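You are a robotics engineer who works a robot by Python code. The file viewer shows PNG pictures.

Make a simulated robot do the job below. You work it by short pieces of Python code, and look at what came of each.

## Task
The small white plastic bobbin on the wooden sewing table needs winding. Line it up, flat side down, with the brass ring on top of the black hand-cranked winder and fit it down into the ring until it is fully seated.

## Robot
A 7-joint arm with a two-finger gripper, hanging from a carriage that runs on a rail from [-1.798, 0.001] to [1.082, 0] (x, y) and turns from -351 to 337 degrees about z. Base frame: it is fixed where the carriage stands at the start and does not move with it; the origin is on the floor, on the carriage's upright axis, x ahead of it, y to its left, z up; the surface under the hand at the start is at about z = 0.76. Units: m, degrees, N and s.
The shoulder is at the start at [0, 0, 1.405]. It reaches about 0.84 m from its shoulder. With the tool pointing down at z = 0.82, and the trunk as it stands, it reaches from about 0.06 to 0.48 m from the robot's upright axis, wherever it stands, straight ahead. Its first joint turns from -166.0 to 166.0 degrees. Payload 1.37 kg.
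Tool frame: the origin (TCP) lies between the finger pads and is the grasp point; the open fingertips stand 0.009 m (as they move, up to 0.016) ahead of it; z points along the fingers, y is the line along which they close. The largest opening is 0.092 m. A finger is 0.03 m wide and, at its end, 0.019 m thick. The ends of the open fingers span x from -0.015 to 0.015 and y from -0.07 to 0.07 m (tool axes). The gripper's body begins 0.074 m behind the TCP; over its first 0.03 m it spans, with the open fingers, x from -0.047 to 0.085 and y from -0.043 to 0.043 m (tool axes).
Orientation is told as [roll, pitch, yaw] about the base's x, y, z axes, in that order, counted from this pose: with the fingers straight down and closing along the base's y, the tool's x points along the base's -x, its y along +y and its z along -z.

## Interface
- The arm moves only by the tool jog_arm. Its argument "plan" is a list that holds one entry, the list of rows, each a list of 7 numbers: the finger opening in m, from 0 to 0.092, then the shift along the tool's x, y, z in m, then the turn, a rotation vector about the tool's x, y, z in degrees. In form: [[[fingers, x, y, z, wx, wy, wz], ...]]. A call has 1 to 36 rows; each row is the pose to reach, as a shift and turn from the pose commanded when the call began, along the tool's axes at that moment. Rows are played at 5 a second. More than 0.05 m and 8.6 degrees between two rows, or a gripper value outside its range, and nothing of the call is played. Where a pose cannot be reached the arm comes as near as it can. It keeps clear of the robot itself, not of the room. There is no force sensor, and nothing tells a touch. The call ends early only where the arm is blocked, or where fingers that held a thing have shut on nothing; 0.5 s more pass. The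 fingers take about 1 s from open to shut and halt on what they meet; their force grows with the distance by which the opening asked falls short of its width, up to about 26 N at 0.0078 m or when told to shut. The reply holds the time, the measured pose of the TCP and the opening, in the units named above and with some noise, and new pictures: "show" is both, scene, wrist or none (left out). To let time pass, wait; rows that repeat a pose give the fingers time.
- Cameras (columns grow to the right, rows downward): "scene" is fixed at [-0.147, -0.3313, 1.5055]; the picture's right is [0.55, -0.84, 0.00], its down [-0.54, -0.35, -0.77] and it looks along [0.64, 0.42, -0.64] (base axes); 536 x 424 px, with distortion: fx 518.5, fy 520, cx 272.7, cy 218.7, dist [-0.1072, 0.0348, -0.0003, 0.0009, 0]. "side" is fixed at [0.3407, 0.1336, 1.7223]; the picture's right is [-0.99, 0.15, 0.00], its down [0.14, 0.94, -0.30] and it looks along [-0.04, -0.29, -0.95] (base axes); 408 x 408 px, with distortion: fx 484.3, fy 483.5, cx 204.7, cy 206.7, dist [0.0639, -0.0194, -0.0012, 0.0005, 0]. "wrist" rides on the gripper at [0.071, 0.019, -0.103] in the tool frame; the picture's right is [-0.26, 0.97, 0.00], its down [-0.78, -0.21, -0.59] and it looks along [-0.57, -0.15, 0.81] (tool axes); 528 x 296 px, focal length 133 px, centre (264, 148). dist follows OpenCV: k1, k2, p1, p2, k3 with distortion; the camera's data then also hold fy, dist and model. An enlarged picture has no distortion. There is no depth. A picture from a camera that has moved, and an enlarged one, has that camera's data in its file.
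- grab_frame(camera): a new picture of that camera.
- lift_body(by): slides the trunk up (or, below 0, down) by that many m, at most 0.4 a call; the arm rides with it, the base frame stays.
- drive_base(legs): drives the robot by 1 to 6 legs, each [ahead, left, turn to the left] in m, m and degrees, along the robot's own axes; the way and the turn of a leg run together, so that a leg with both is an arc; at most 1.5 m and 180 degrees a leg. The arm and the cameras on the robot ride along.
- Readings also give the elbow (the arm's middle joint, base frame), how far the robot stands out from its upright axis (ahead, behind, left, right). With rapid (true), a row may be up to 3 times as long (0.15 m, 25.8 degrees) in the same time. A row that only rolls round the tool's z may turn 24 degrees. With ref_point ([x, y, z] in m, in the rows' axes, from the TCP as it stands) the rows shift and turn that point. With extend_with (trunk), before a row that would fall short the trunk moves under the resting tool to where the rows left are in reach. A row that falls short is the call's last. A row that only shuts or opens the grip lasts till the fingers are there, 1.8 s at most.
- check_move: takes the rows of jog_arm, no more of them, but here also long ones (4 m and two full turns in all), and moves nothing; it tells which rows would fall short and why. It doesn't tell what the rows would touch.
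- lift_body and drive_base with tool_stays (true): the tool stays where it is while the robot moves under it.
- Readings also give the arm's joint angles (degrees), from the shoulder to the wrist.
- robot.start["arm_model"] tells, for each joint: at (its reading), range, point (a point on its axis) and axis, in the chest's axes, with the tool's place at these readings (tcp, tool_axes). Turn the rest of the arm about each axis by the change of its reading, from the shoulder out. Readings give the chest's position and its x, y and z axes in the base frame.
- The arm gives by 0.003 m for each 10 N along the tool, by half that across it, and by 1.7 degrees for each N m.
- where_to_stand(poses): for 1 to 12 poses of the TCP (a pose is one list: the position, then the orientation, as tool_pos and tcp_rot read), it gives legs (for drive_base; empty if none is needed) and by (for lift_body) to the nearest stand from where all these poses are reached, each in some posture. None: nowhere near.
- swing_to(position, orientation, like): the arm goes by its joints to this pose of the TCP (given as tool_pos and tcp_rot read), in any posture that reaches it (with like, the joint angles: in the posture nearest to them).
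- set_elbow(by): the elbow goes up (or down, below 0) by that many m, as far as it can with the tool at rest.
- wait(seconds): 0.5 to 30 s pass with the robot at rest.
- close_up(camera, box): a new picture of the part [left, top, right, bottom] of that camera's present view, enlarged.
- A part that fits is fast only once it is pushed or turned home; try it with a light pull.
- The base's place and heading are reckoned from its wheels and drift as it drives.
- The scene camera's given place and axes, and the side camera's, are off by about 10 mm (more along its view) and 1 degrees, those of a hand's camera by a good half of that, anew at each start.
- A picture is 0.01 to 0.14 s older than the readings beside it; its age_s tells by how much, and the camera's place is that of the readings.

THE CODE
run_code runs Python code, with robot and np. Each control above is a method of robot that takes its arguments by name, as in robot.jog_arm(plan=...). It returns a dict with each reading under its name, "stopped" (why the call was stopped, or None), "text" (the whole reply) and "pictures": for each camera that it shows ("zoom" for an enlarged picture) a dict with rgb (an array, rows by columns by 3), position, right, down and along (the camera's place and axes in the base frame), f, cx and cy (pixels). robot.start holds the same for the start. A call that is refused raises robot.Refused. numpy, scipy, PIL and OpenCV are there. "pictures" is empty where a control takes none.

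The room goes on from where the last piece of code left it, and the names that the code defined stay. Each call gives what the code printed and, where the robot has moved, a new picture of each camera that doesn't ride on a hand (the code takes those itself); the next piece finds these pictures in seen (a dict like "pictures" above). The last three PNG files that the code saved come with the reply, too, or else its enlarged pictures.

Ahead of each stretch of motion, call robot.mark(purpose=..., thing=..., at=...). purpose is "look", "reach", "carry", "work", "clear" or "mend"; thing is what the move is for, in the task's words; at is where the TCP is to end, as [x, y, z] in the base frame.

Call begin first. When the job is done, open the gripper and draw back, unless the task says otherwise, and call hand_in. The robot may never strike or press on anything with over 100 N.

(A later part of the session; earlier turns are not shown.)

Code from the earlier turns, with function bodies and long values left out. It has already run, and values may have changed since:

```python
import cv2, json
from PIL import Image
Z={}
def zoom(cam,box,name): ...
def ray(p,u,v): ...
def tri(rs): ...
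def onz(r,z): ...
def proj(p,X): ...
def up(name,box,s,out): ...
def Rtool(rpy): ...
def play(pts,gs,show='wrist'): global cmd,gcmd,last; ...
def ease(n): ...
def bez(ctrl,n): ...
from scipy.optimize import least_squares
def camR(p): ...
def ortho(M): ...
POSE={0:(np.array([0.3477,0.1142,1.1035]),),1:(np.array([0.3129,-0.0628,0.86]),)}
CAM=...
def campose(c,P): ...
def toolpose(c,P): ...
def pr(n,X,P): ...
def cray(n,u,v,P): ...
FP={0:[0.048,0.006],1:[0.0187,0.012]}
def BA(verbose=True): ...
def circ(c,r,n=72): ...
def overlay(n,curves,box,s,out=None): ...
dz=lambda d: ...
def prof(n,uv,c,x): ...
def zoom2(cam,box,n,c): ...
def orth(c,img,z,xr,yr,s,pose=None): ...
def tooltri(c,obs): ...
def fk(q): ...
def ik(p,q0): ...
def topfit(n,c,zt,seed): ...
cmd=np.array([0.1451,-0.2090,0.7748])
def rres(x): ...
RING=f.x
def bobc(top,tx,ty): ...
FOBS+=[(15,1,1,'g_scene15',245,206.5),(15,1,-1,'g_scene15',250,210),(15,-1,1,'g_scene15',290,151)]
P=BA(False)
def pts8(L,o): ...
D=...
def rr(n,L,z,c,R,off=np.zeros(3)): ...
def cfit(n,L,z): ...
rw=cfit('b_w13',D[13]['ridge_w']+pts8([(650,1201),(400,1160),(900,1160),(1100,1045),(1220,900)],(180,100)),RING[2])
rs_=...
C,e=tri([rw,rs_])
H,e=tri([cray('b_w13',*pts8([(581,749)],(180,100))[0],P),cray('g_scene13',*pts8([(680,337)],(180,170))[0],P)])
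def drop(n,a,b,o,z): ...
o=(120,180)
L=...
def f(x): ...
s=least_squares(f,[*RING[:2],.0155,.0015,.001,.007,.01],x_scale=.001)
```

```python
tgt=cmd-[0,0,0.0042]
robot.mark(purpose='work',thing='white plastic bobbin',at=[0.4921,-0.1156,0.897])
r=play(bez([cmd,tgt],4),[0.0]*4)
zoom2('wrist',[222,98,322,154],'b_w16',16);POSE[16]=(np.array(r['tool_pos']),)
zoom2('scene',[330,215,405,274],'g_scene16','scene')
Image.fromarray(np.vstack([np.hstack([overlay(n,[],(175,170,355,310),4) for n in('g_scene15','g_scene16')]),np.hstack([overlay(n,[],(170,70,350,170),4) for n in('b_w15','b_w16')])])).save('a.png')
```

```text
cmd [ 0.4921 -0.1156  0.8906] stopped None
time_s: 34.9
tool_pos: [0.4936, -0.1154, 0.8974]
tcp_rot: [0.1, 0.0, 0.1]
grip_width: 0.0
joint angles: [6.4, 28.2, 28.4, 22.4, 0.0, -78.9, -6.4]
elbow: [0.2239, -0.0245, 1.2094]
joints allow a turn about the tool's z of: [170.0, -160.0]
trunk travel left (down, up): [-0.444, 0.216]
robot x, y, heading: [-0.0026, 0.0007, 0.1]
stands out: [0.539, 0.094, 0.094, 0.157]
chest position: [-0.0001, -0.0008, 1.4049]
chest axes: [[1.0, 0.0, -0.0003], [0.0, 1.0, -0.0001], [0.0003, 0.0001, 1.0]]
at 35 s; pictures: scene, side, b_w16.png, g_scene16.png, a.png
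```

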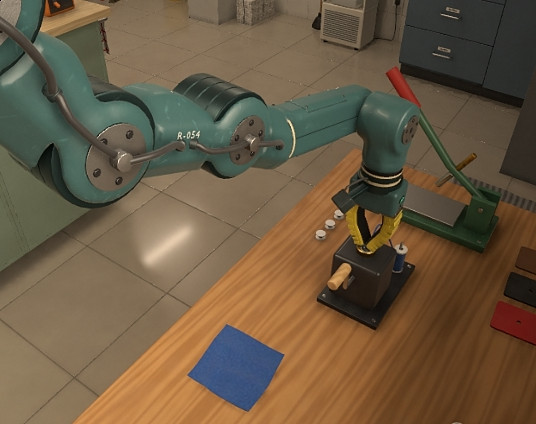

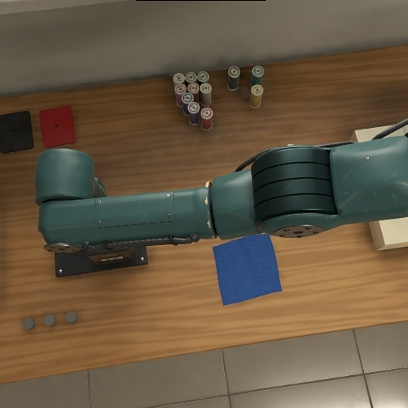

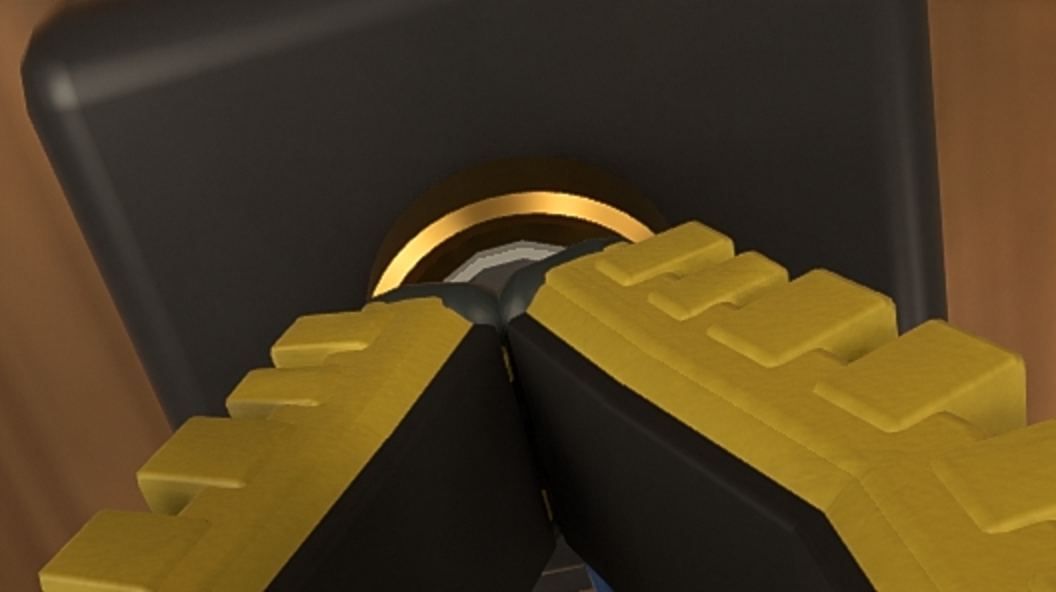

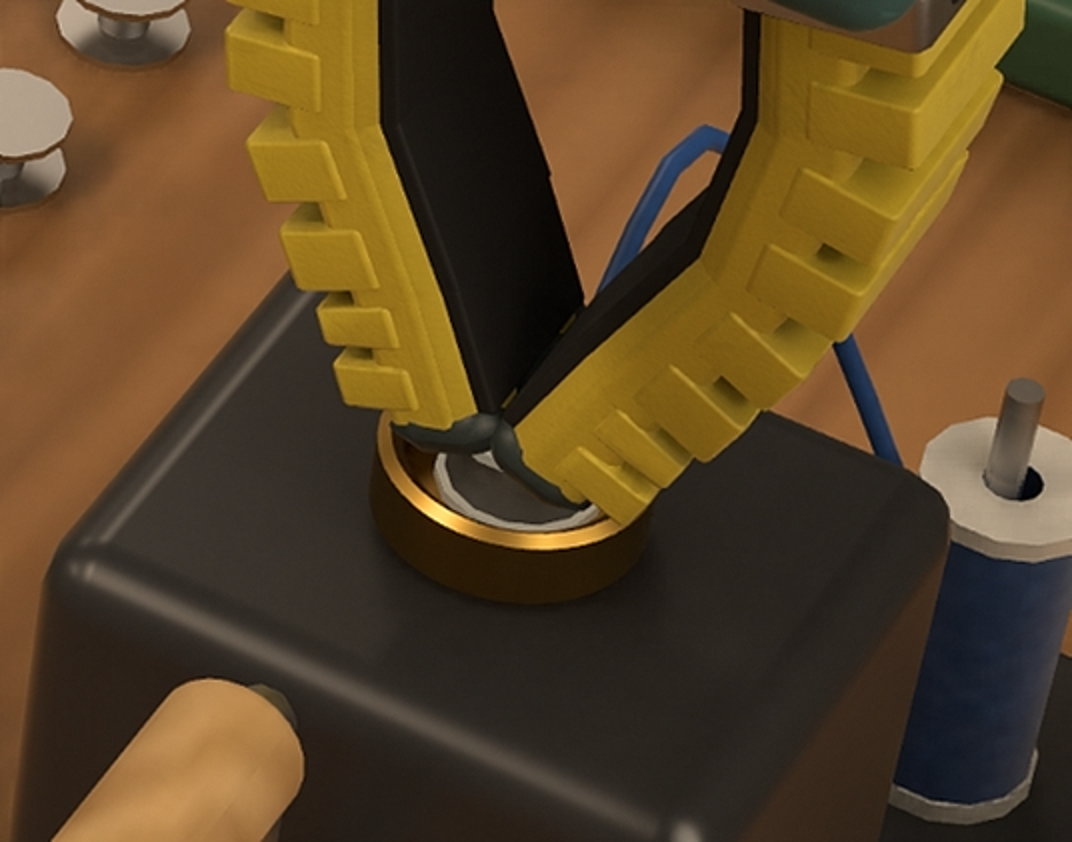

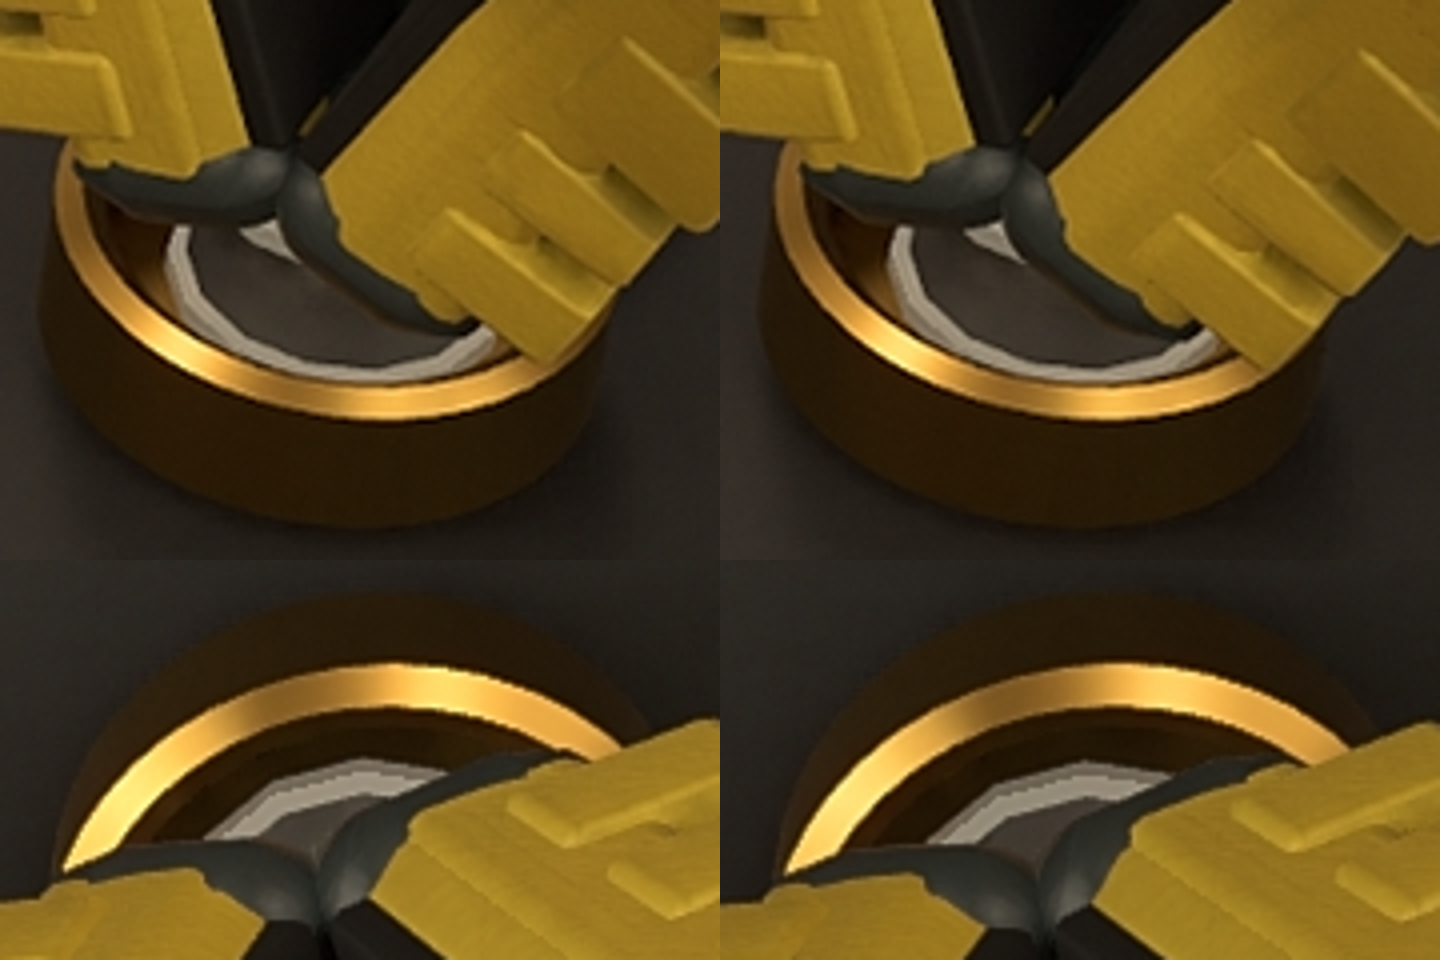

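```python
robot.mark(purpose='clear',thing='white plastic bobbin',at=[0.4921,-0.1156,0.906])
pts=[[0.4921,-0.1156,z] for z in (0.893,0.897,0.901,0.904,0.9055,0.906,0.906)]
r=play(pts,[0,0,0,0,0.010,0.020,0.028])
zoom2('wrist',[222,98,322,154],'b_w17',17);POSE[17]=((cmd+np.array(r['tool_pos']))/2,)
zoom2('scene',[330,215,405,274],'g_scene17','scene')
```

```text
cmd [ 0.4921 -0.1156  0.906 ] stopped None
time_s: 36.7
tool_pos: [0.4923, -0.1145, 0.9072]
tcp_rot: [0.0, -0.2, 0.1]
grip_width: 0.0291
joint angles: [6.3, 26.3, 30.9, 23.8, 0.1, -80.7, -6.4]
elbow: [0.2177, -0.0222, 1.2126]
joints allow a turn about the tool's z of: [170.0, -160.0]
trunk travel left (down, up): [-0.444, 0.216]
robot x, y, heading: [-0.0025, 0.0007, 0.1]
stands out: [0.539, 0.094, 0.094, 0.158]
chest position: [0.0003, -0.0007, 1.4048]
chest axes: [[1.0, 0.0, 0.0001], [0.0, 1.0, 0.0], [-0.0001, 0.0, 1.0]]
at 37 s; pictures: scene, side, b_w17.png, g_scene17.png
```

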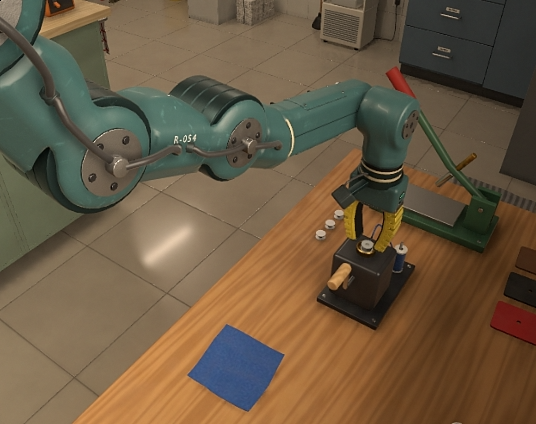

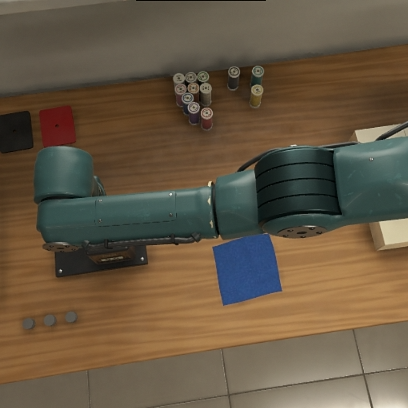

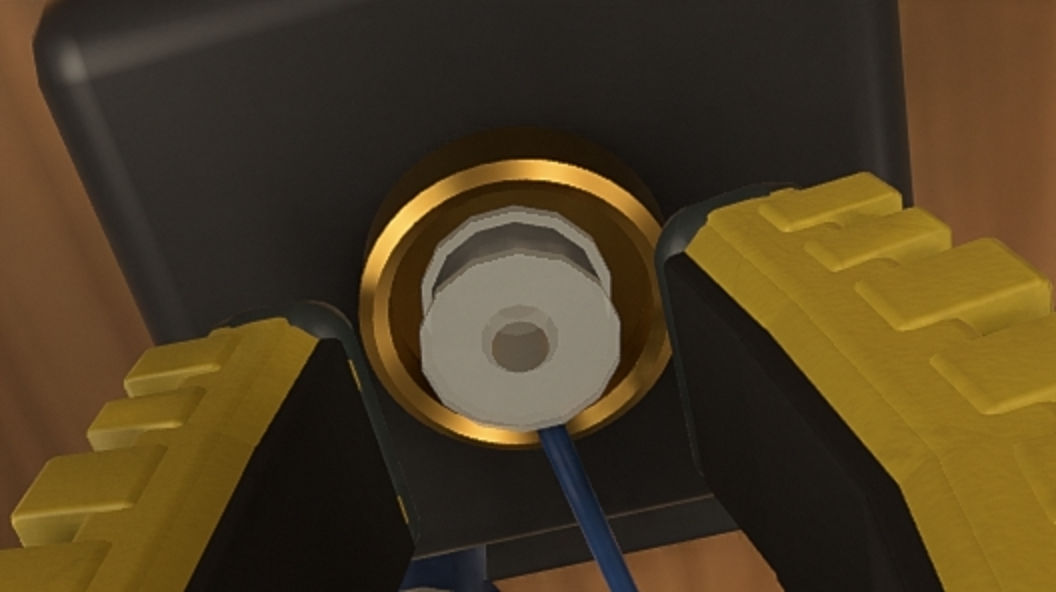

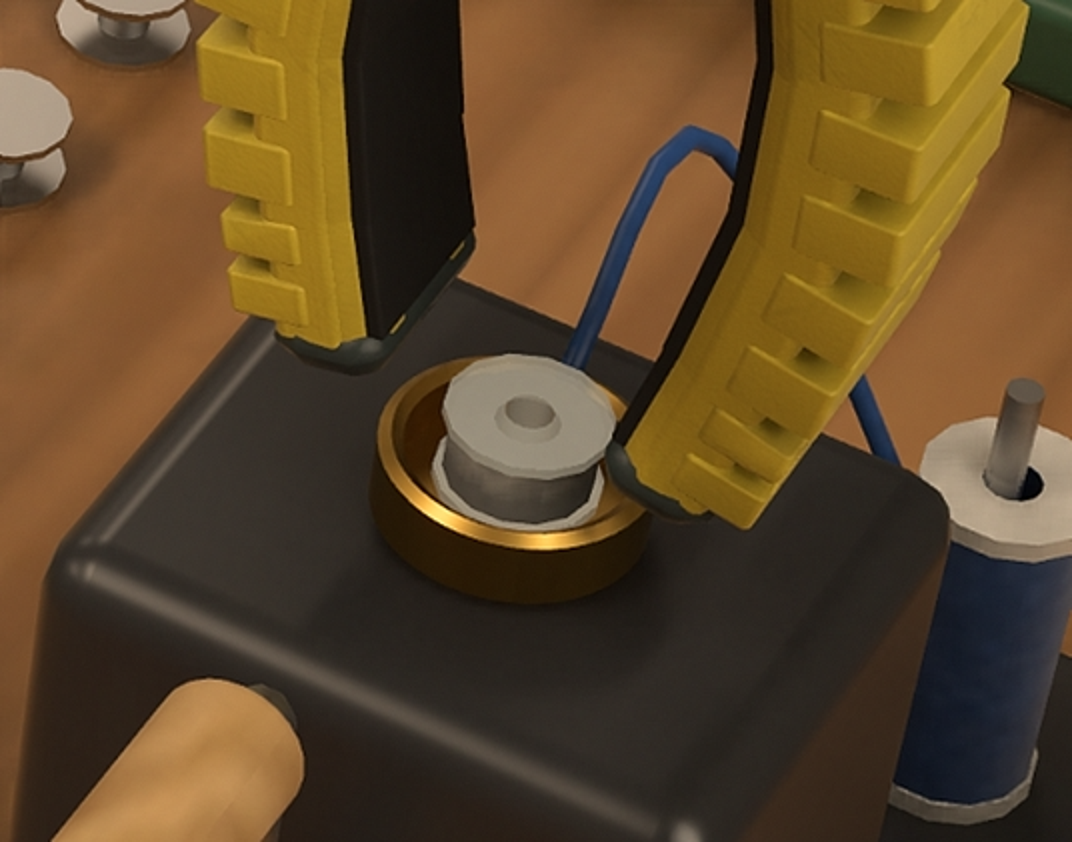

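```python
zoom('scene',[305,200,425,330],'w_scene17');CAM['w_scene17']='scene'
Image.fromarray(np.hstack([overlay(n,[],(100,50,440,330),2) for n in('w_scene','w_scene17')])).save('a.png')
Image.fromarray(overlay('b_w17',[],(175,70,345,235),7)).save('b.png')
Image.fromarray(overlay('g_scene17',[],(180,170,340,310),8)).save('c.png')
```

```text
w_scene17 (421, 536, 3) {'position': array([-0.147 , -0.3313,  1.5055]), 'right': array([ 0.5463, -0.8376,  0.    ]), 'down': array([-0.5388, -0.3515, -0.7656]), 'along': array([ 0.6413,  0.4183, -0.6433]), 'f': 1663.0, 'cx': -31.4, 'cy': 60.1, 'age_s': 0.097}
at 37 s; pictures: a.png, b.png, c.png
```

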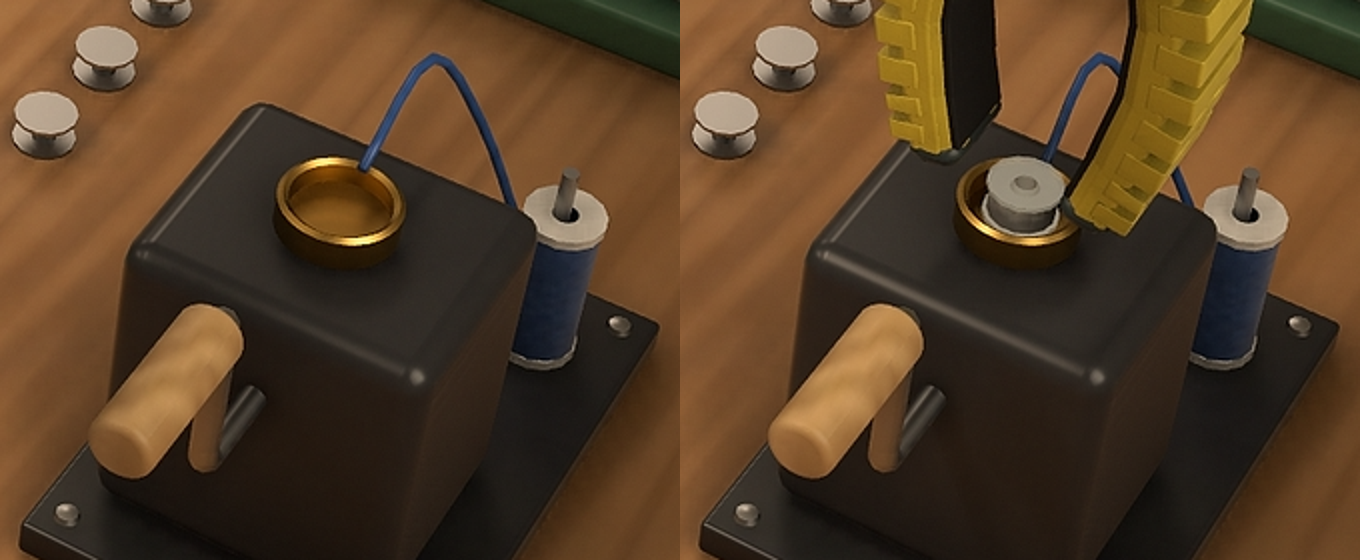

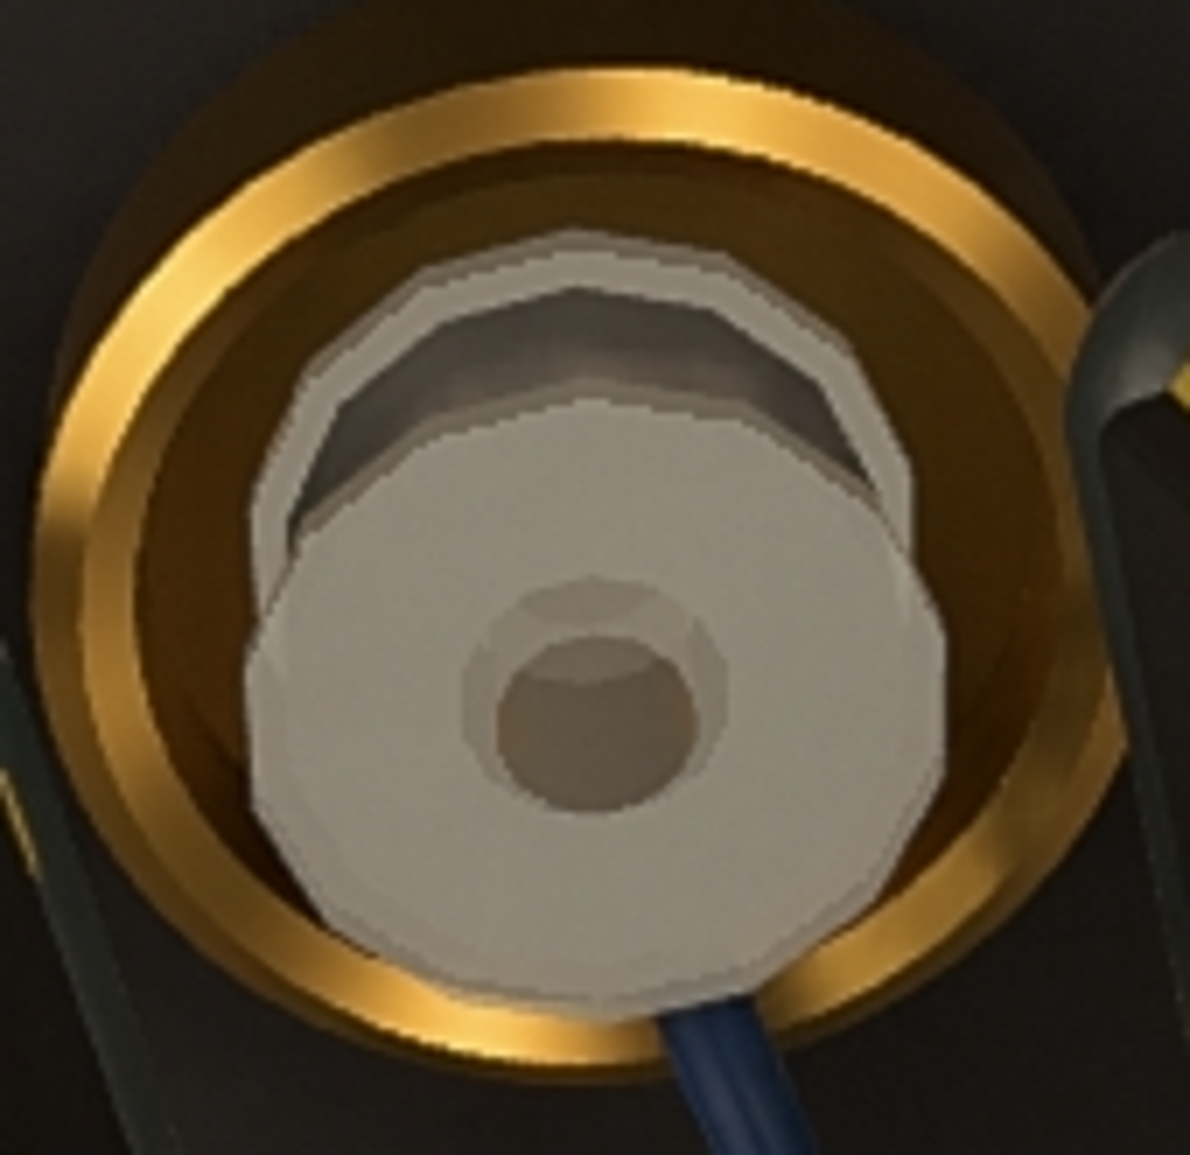

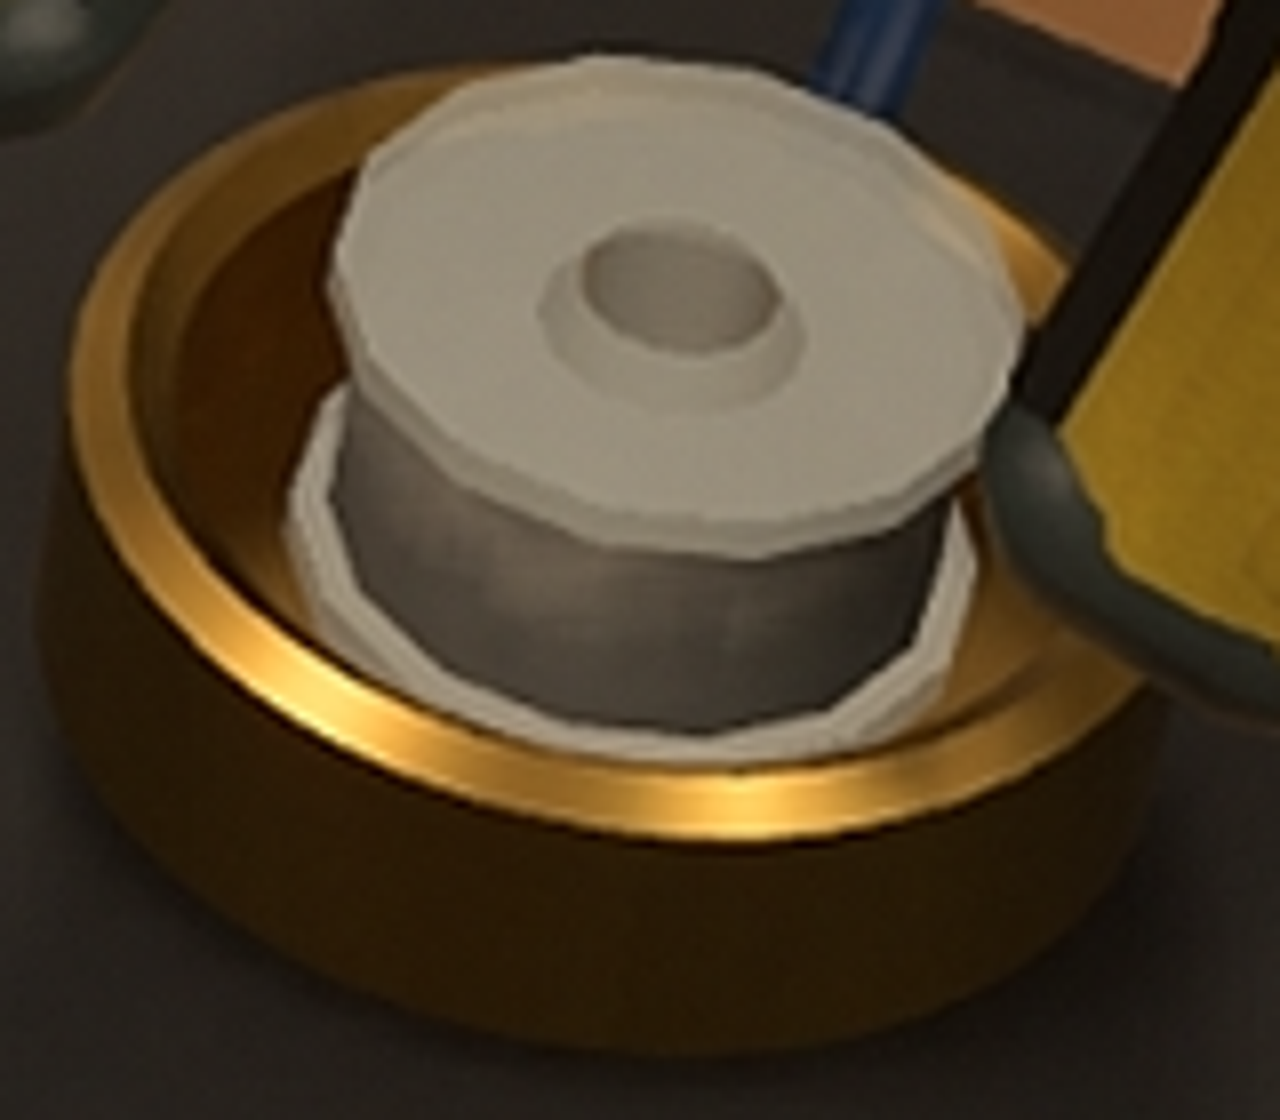

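```python
FP[17]=[0.015,0.009]
FOBS+=[(17,1,1,'g_scene17',192.5,169),(17,-1,1,'g_scene17',236.5,115.5),(17,1,-1,'g_scene17',306,219)]
P=BA(False)
p7=lambda L:[(175+u/7,70+v/7) for u,v in L]
rw=cfit('b_w17',p7([(620,141),(400,178),(200,315),(82,590),(150,810),(350,1010),(580,1064),(850,990),(1080,750),(850,192),(1000,300)]),RING[2])
rs_=cfit('g_scene17',pts8([(720,773),(500,738),(300,635),(127,370),(480,68),(300,125),(950,172),(1060,260),(1000,722),(1100,640)],(180,170)),RING[2])
C,e=tri([rw,rs_]);print('ridge',C,e)
H,e=tri([cray('b_w17',*p7([(596,724)])[0],P),cray('g_scene17',*pts8([(681,288)],(180,170))[0],P)]);print('top',H,e,(H-C)*1000)
t,Rt=toolpose(17,P);print(t)
for z in (.022,.023,.024): print(z,topfit('b_w17',17,z,(260,200)))
cb=bobc(H,0,0)
Image.fromarray(np.hstack([overlay('b_w17',cb,(175,70,345,235),4),overlay('g_scene17',cb,(175,150,345,315),4)])).save('a.png')
```

```text
b_w17 R 15.44 [-0.05  0.08  0.1   0.11 -0.4   0.1   0.22 -0.11 -0.01 -0.04 -0.01]
g_scene17 R 15.49 [-0.04 -0.04 -0.2   0.1   0.17 -0.02 -0.09 -0.16  0.25  0.02]
ridge [ 0.49236848 -0.11535071  0.8788198 ] [np.float64(2.0829936097525236e-05), np.float64(2.082993609763945e-05)]
top [ 0.49256384 -0.11564879  0.88413308] [np.float64(4.662178836450391e-05), np.float64(4.662178836450601e-05)] [ 0.1953644  -0.29808562  5.31327865]
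[ 0.49224522 -0.11520959  0.90658433]
0.022 (array([ 0.012, -0.389, 10.094]), np.float64(0.14))
0.023 (array([-0.541, -0.482, 10.174]), np.float64(0.141))
0.024 (array([-1.095, -0.575, 10.254]), np.float64(0.142))
at 37 s; pictures: a.png
```

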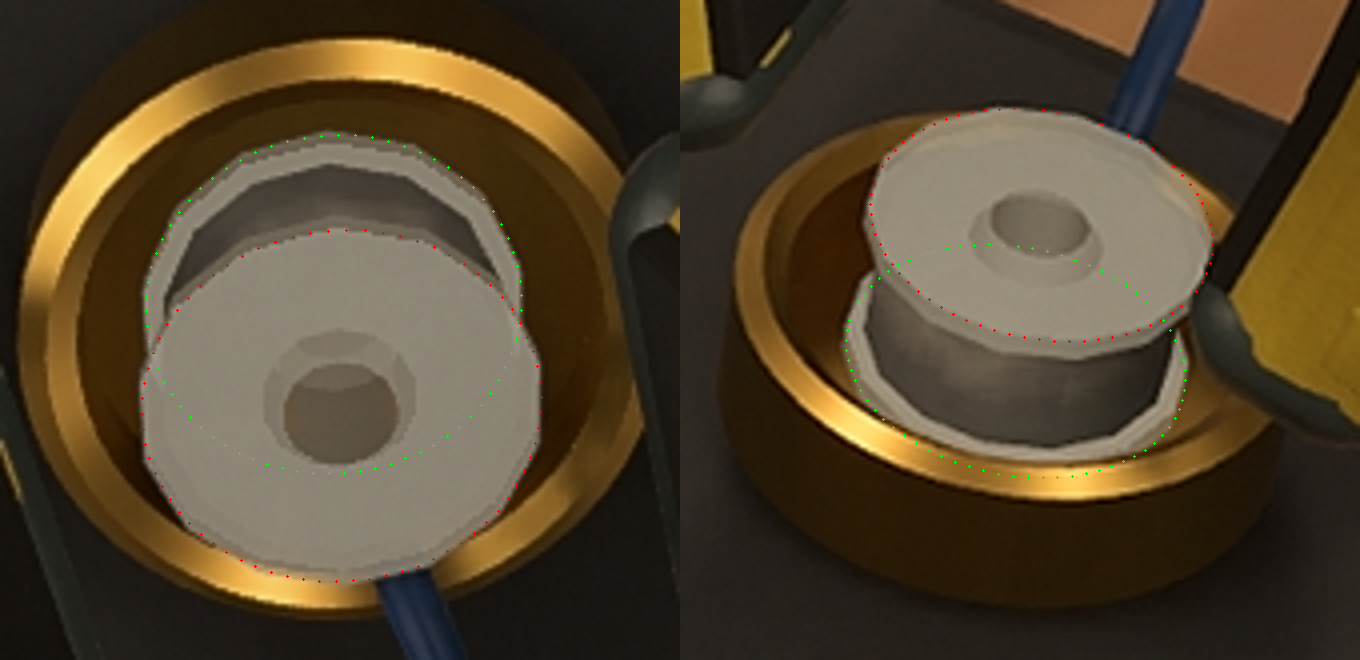

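```python
tgt=np.array([0.4923,-0.1156,0.8952])
robot.mark(purpose='work',thing='white plastic bobbin',at=tgt.tolist())
pts=list(bez([cmd,tgt],4))+[tgt]*2
r=play(pts,[0.028,0.025,0.025,0.025,0.020,0.0155])
zoom2('wrist',[222,98,322,154],'b_w18',18);POSE[18]=((cmd+np.array(r['tool_pos']))/2,)
zoom2('scene',[330,215,405,274],'g_scene18','scene')
```

```text
cmd [ 0.4923 -0.1156  0.8952] stopped None
time_s: 38.4
tool_pos: [0.4916, -0.115, 0.8954]
tcp_rot: [0.1, -0.1, 0.1]
grip_width: 0.0166
joint angles: [6.3, 28.0, 28.2, 22.5, 0.1, -78.6, -6.4]
elbow: [0.2206, -0.0258, 1.2086]
joints allow a turn about the tool's z of: [170.0, -160.0]
trunk travel left (down, up): [-0.444, 0.216]
robot x, y, heading: [-0.0025, 0.0007, 0.1]
stands out: [0.539, 0.094, 0.094, 0.157]
chest position: [0.0002, -0.0007, 1.4048]
chest axes: [[1.0, 0.0, 0.0], [0.0, 1.0, 0.0], [0.0, 0.0, 1.0]]
at 38 s; pictures: scene, side, b_w18.png, g_scene18.png
```

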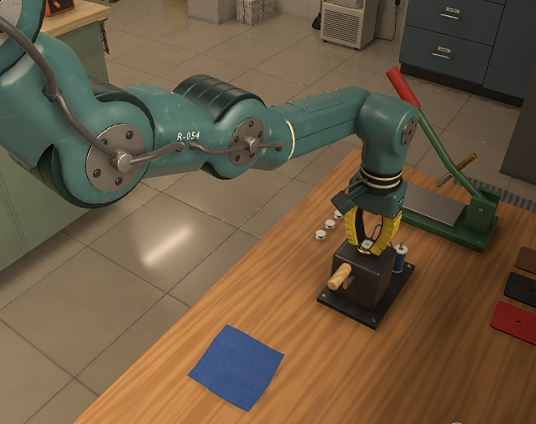

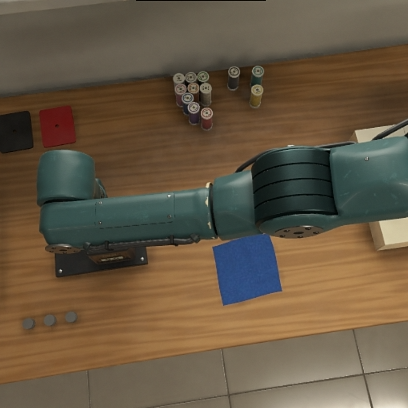

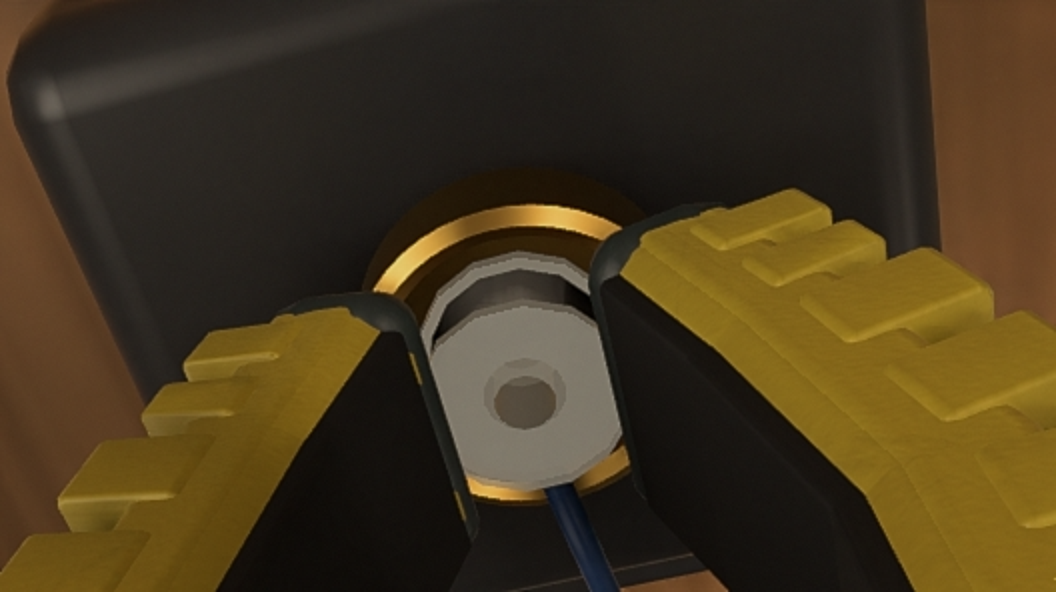

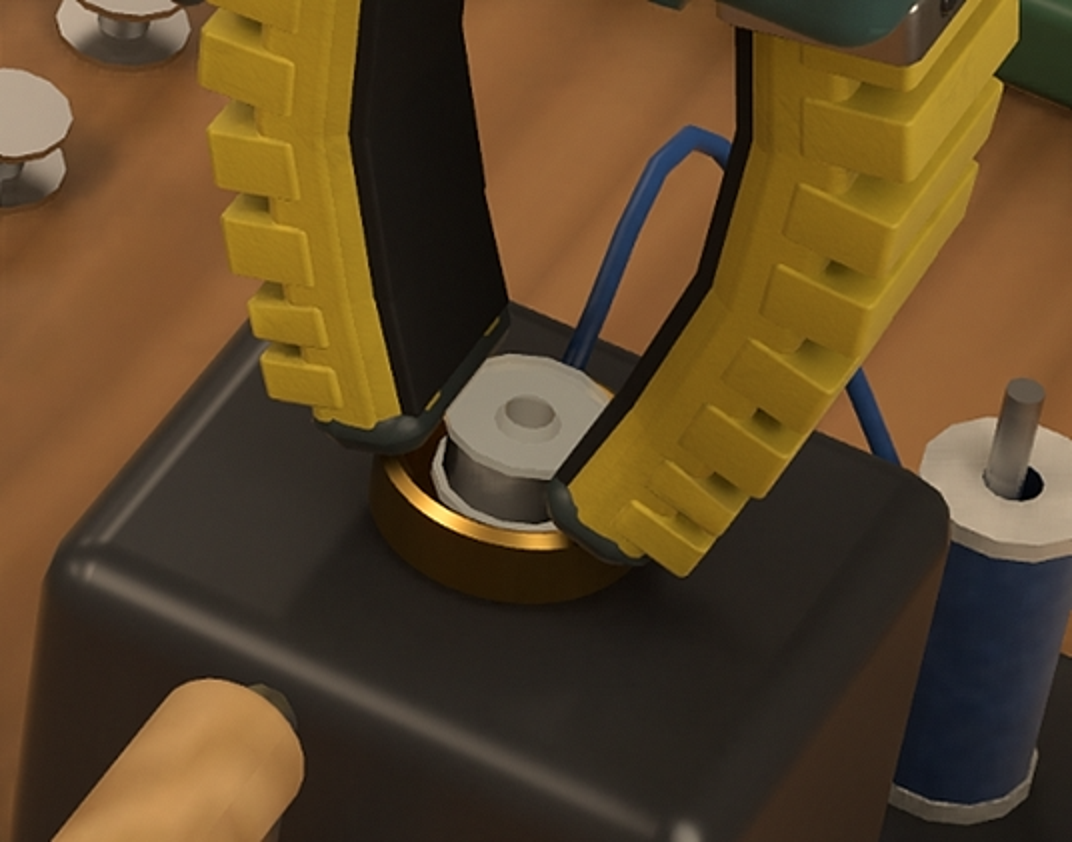

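```python
def shift(n0,n1,box):
    g=lambda n:cv2.GaussianBlur(cv2.cvtColor(Z[n]['rgb'],cv2.COLOR_RGB2GRAY).astype(np.float32),(0,0),.8)
    a=g(n0)[box[1]:box[3],box[0]:box[2]];W=np.float32([[1,0,box[0]],[0,1,box[1]]])
    cc,W=cv2.findTransformECC(a,g(n1),W,cv2.MOTION_TRANSLATION,(3,100,1e-6),None,1)
    return (W[:,2]-box[:2]).round(2),round(cc,3)
hb=np.array([246,192,284,222])
print(shift('g_scene17','g_scene18',hb))
fb=np.array([222,246,270,264])
print('15->16',shift('g_scene15','g_scene16',fb),'16->17',shift('g_scene16','g_scene17',fb),'17->18',shift('g_scene17','g_scene18',fb))
FP[18]=[0.009,0.008]
FOBS+=[(18,1,1,'g_scene18',208.5,208.5),(18,-1,1,'g_scene18',254,151),(18,1,-1,'g_scene18',277,239),(18,1,-1,'b_w18',201,166),(18,1,1,'b_w18',300.5,141)]
P=BA(False);t,Rt=toolpose(18,P);print(t,P[('F',18)],Rt.T@(H-t))
print(prof('b_w18',(262.4,201.2),18,-0.0003))
```

```text
(array([ 0.02, -0.01]), 0.999)
15->16 (array([0.46, 0.07]), 0.998) 16->17 (array([-0.51, -0.01]), 0.987) 17->18 (array([-0.11, -0.08]), 0.995)
[ 0.49209937 -0.1152614   0.89547733] [0.0090767  0.00771978] [-0.00046298 -0.0003883   0.01134428]
[-0.3 -0.5 11.5]
at 38 s; pictures: none, as the robot has not moved
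```

```python
robot.mark(purpose='work',thing='white plastic bobbin',at=(cmd+[0,0,.002]).tolist())
r=play([cmd],[0.0125])
zoom2('scene',[330,215,405,274],'g_scene19','scene');zoom2('wrist',[222,98,322,154],'b_w19',19)
print('pinch shift',shift('g_scene17','g_scene19',np.array([246,194,280,220])),shift('g_scene17','g_scene19',np.array([222,246,262,264])))
r=play([cmd+[0,0,.001],cmd+[0,0,.002]],[0.0125]*2)
zoom2('scene',[330,215,405,274],'g_scene20','scene');zoom2('wrist',[222,98,322,154],'b_w20',20)
try: print('pull shift',shift('g_scene17','g_scene20',np.array([246,194,276,218])),shift('g_scene17','g_scene20',np.array([222,246,262,264])))
except Exception as e: print(e)
Image.fromarray(np.hstack([overlay(n,[],(175,150,355,310),3) for n in('g_scene18','g_scene19','g_scene20')])).save('a.png')
```

```text
cmd [ 0.4923 -0.1156  0.8952] stopped None
time_s: 39.0
tool_pos: [0.4918, -0.115, 0.8956]
tcp_rot: [0.1, -0.2, 0.1]
grip_width: 0.0147
joint angles: [6.3, 28.0, 28.2, 22.5, 0.1, -78.6, -6.4]
elbow: [0.2206, -0.0258, 1.2086]
joints allow a turn about the tool's z of: [170.0, -160.0]
trunk travel left (down, up): [-0.444, 0.216]
robot x, y, heading: [-0.0025, 0.0007, 0.1]
stands out: [0.539, 0.094, 0.094, 0.157]
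chest position: [0.0002, -0.0007, 1.4048]
chest axes: [[1.0, 0.0, 0.0], [0.0, 1.0, 0.0], [0.0, 0.0, 1.0]]
pinch shift (array([-1.45, -0.91]), 0.998) (array([-1.17, -0.68]), 0.995)
cmd [ 0.4923 -0.1156  0.8972] stopped None
time_s: 39.8
tool_pos: [0.4914, -0.1159, 0.8973]
tcp_rot: [0.1, -0.1, 0.1]
grip_width: 0.0148
joint angles: [6.3, 27.7, 28.7, 22.7, 0.1, -79.0, -6.4]
elbow: [0.2236, -0.0244, 1.2078]
joints allow a turn about the tool's z of: [170.0, -160.0]
trunk travel left (down, up): [-0.444, 0.216]
robot x, y, heading: [-0.0025, 0.0007, 0.1]
stands out: [0.539, 0.094, 0.094, 0.157]
chest position: [0.0002, -0.0007, 1.4048]
chest axes: [[1.0, 0.0, 0.0], [0.0, 1.0, 0.0], [0.0, 0.0, 1.0]]
pull shift (array([-0.7 , -6.41]), 0.998) (array([-2.08, -2.18]), 0.558)
at 40 s; pictures: scene, side, g_scene20.png, b_w20.png, a.png
```

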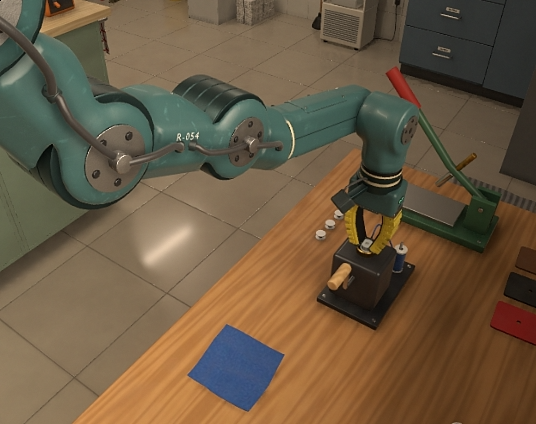

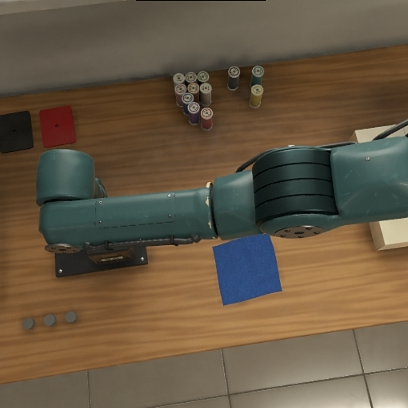

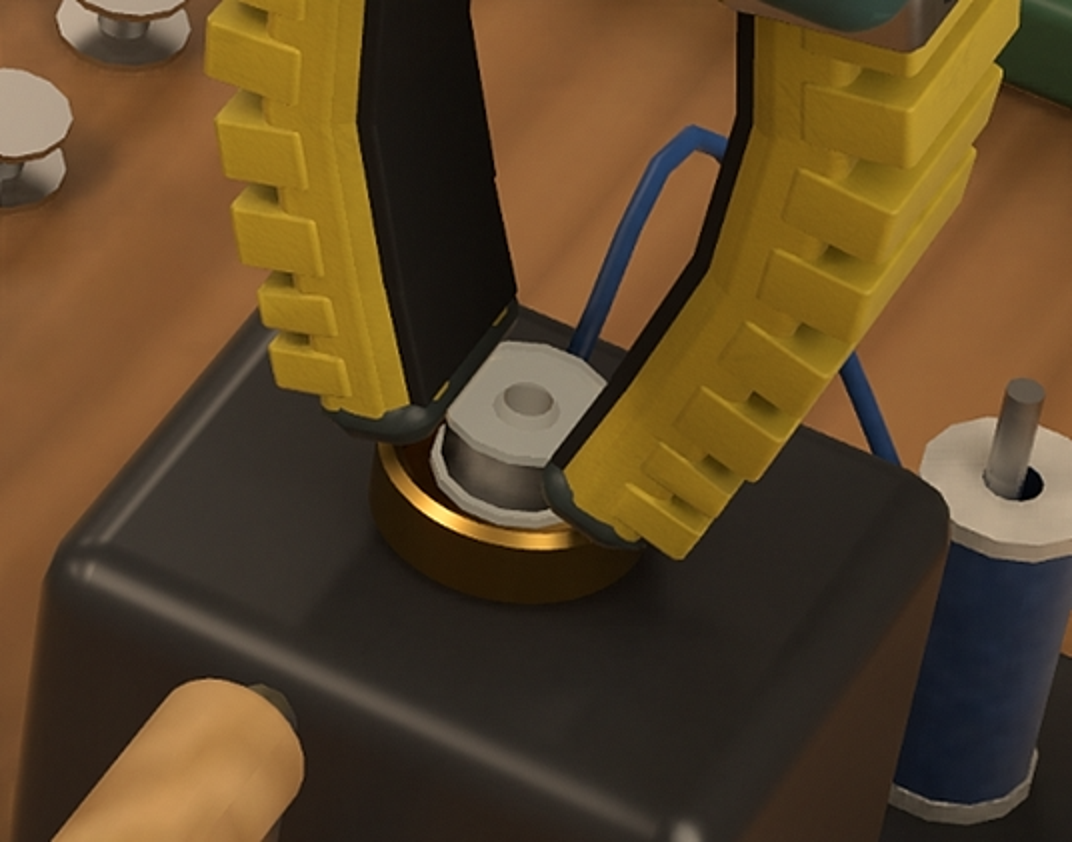

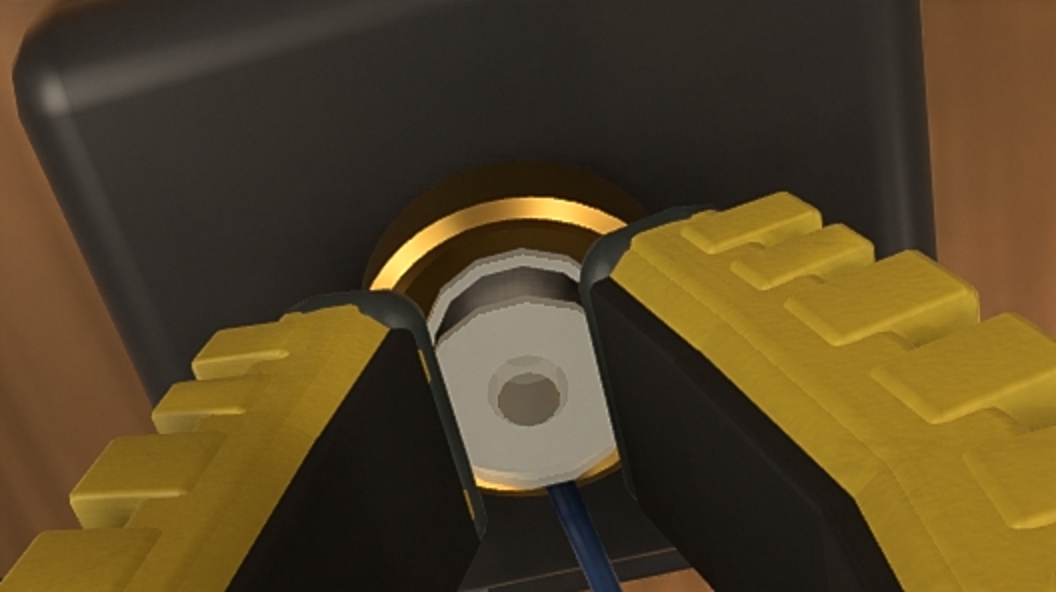

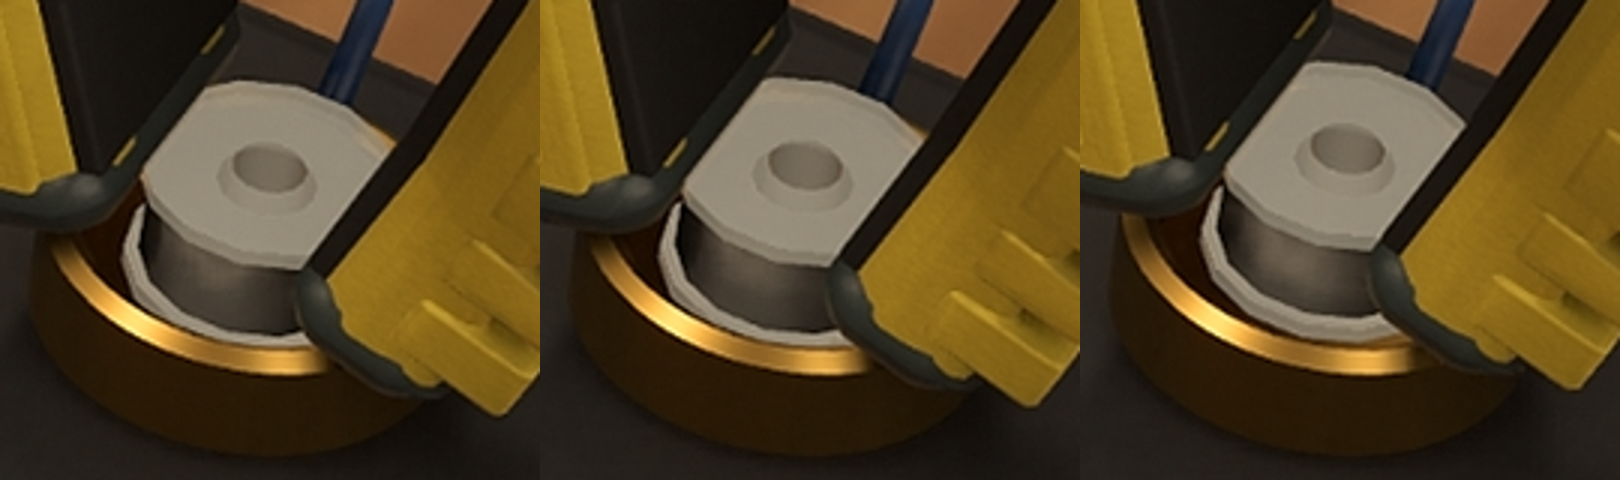

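```python
def enh(n,c,h,s,lo=2,hi=99.5):
    im=Z[n]['rgb'][int(c[1]-h):int(c[1]+h),int(c[0]-h):int(c[0]+h)].astype(float)
    ref=np.median(im[int(h*1.45):int(h*1.6),int(h*.85):int(h*1.15)].reshape(-1,3),0)
    im=np.clip((im/ref-0.35)/(1.08-0.35),0,1)*255
    return cv2.resize(im.astype(np.uint8),(s,s),interpolation=cv2.INTER_CUBIC)
Image.fromarray(np.hstack([enh('b_w2',(262,195),68,760),enh('b_w7',(267,197),68,760)])).save('a.png')
Image.fromarray(np.hstack([enh('b_w1',(217,70),45,760),enh('b_w6',(258,166),62,760)])).save('b.png')
Image.fromarray(np.hstack([enh('g_scene2',(266,205),70,760),enh('g_scene10',(244,192),72,760)])).save('c.png')
```

```text
at 40 s; pictures: a.png, b.png, c.png
```

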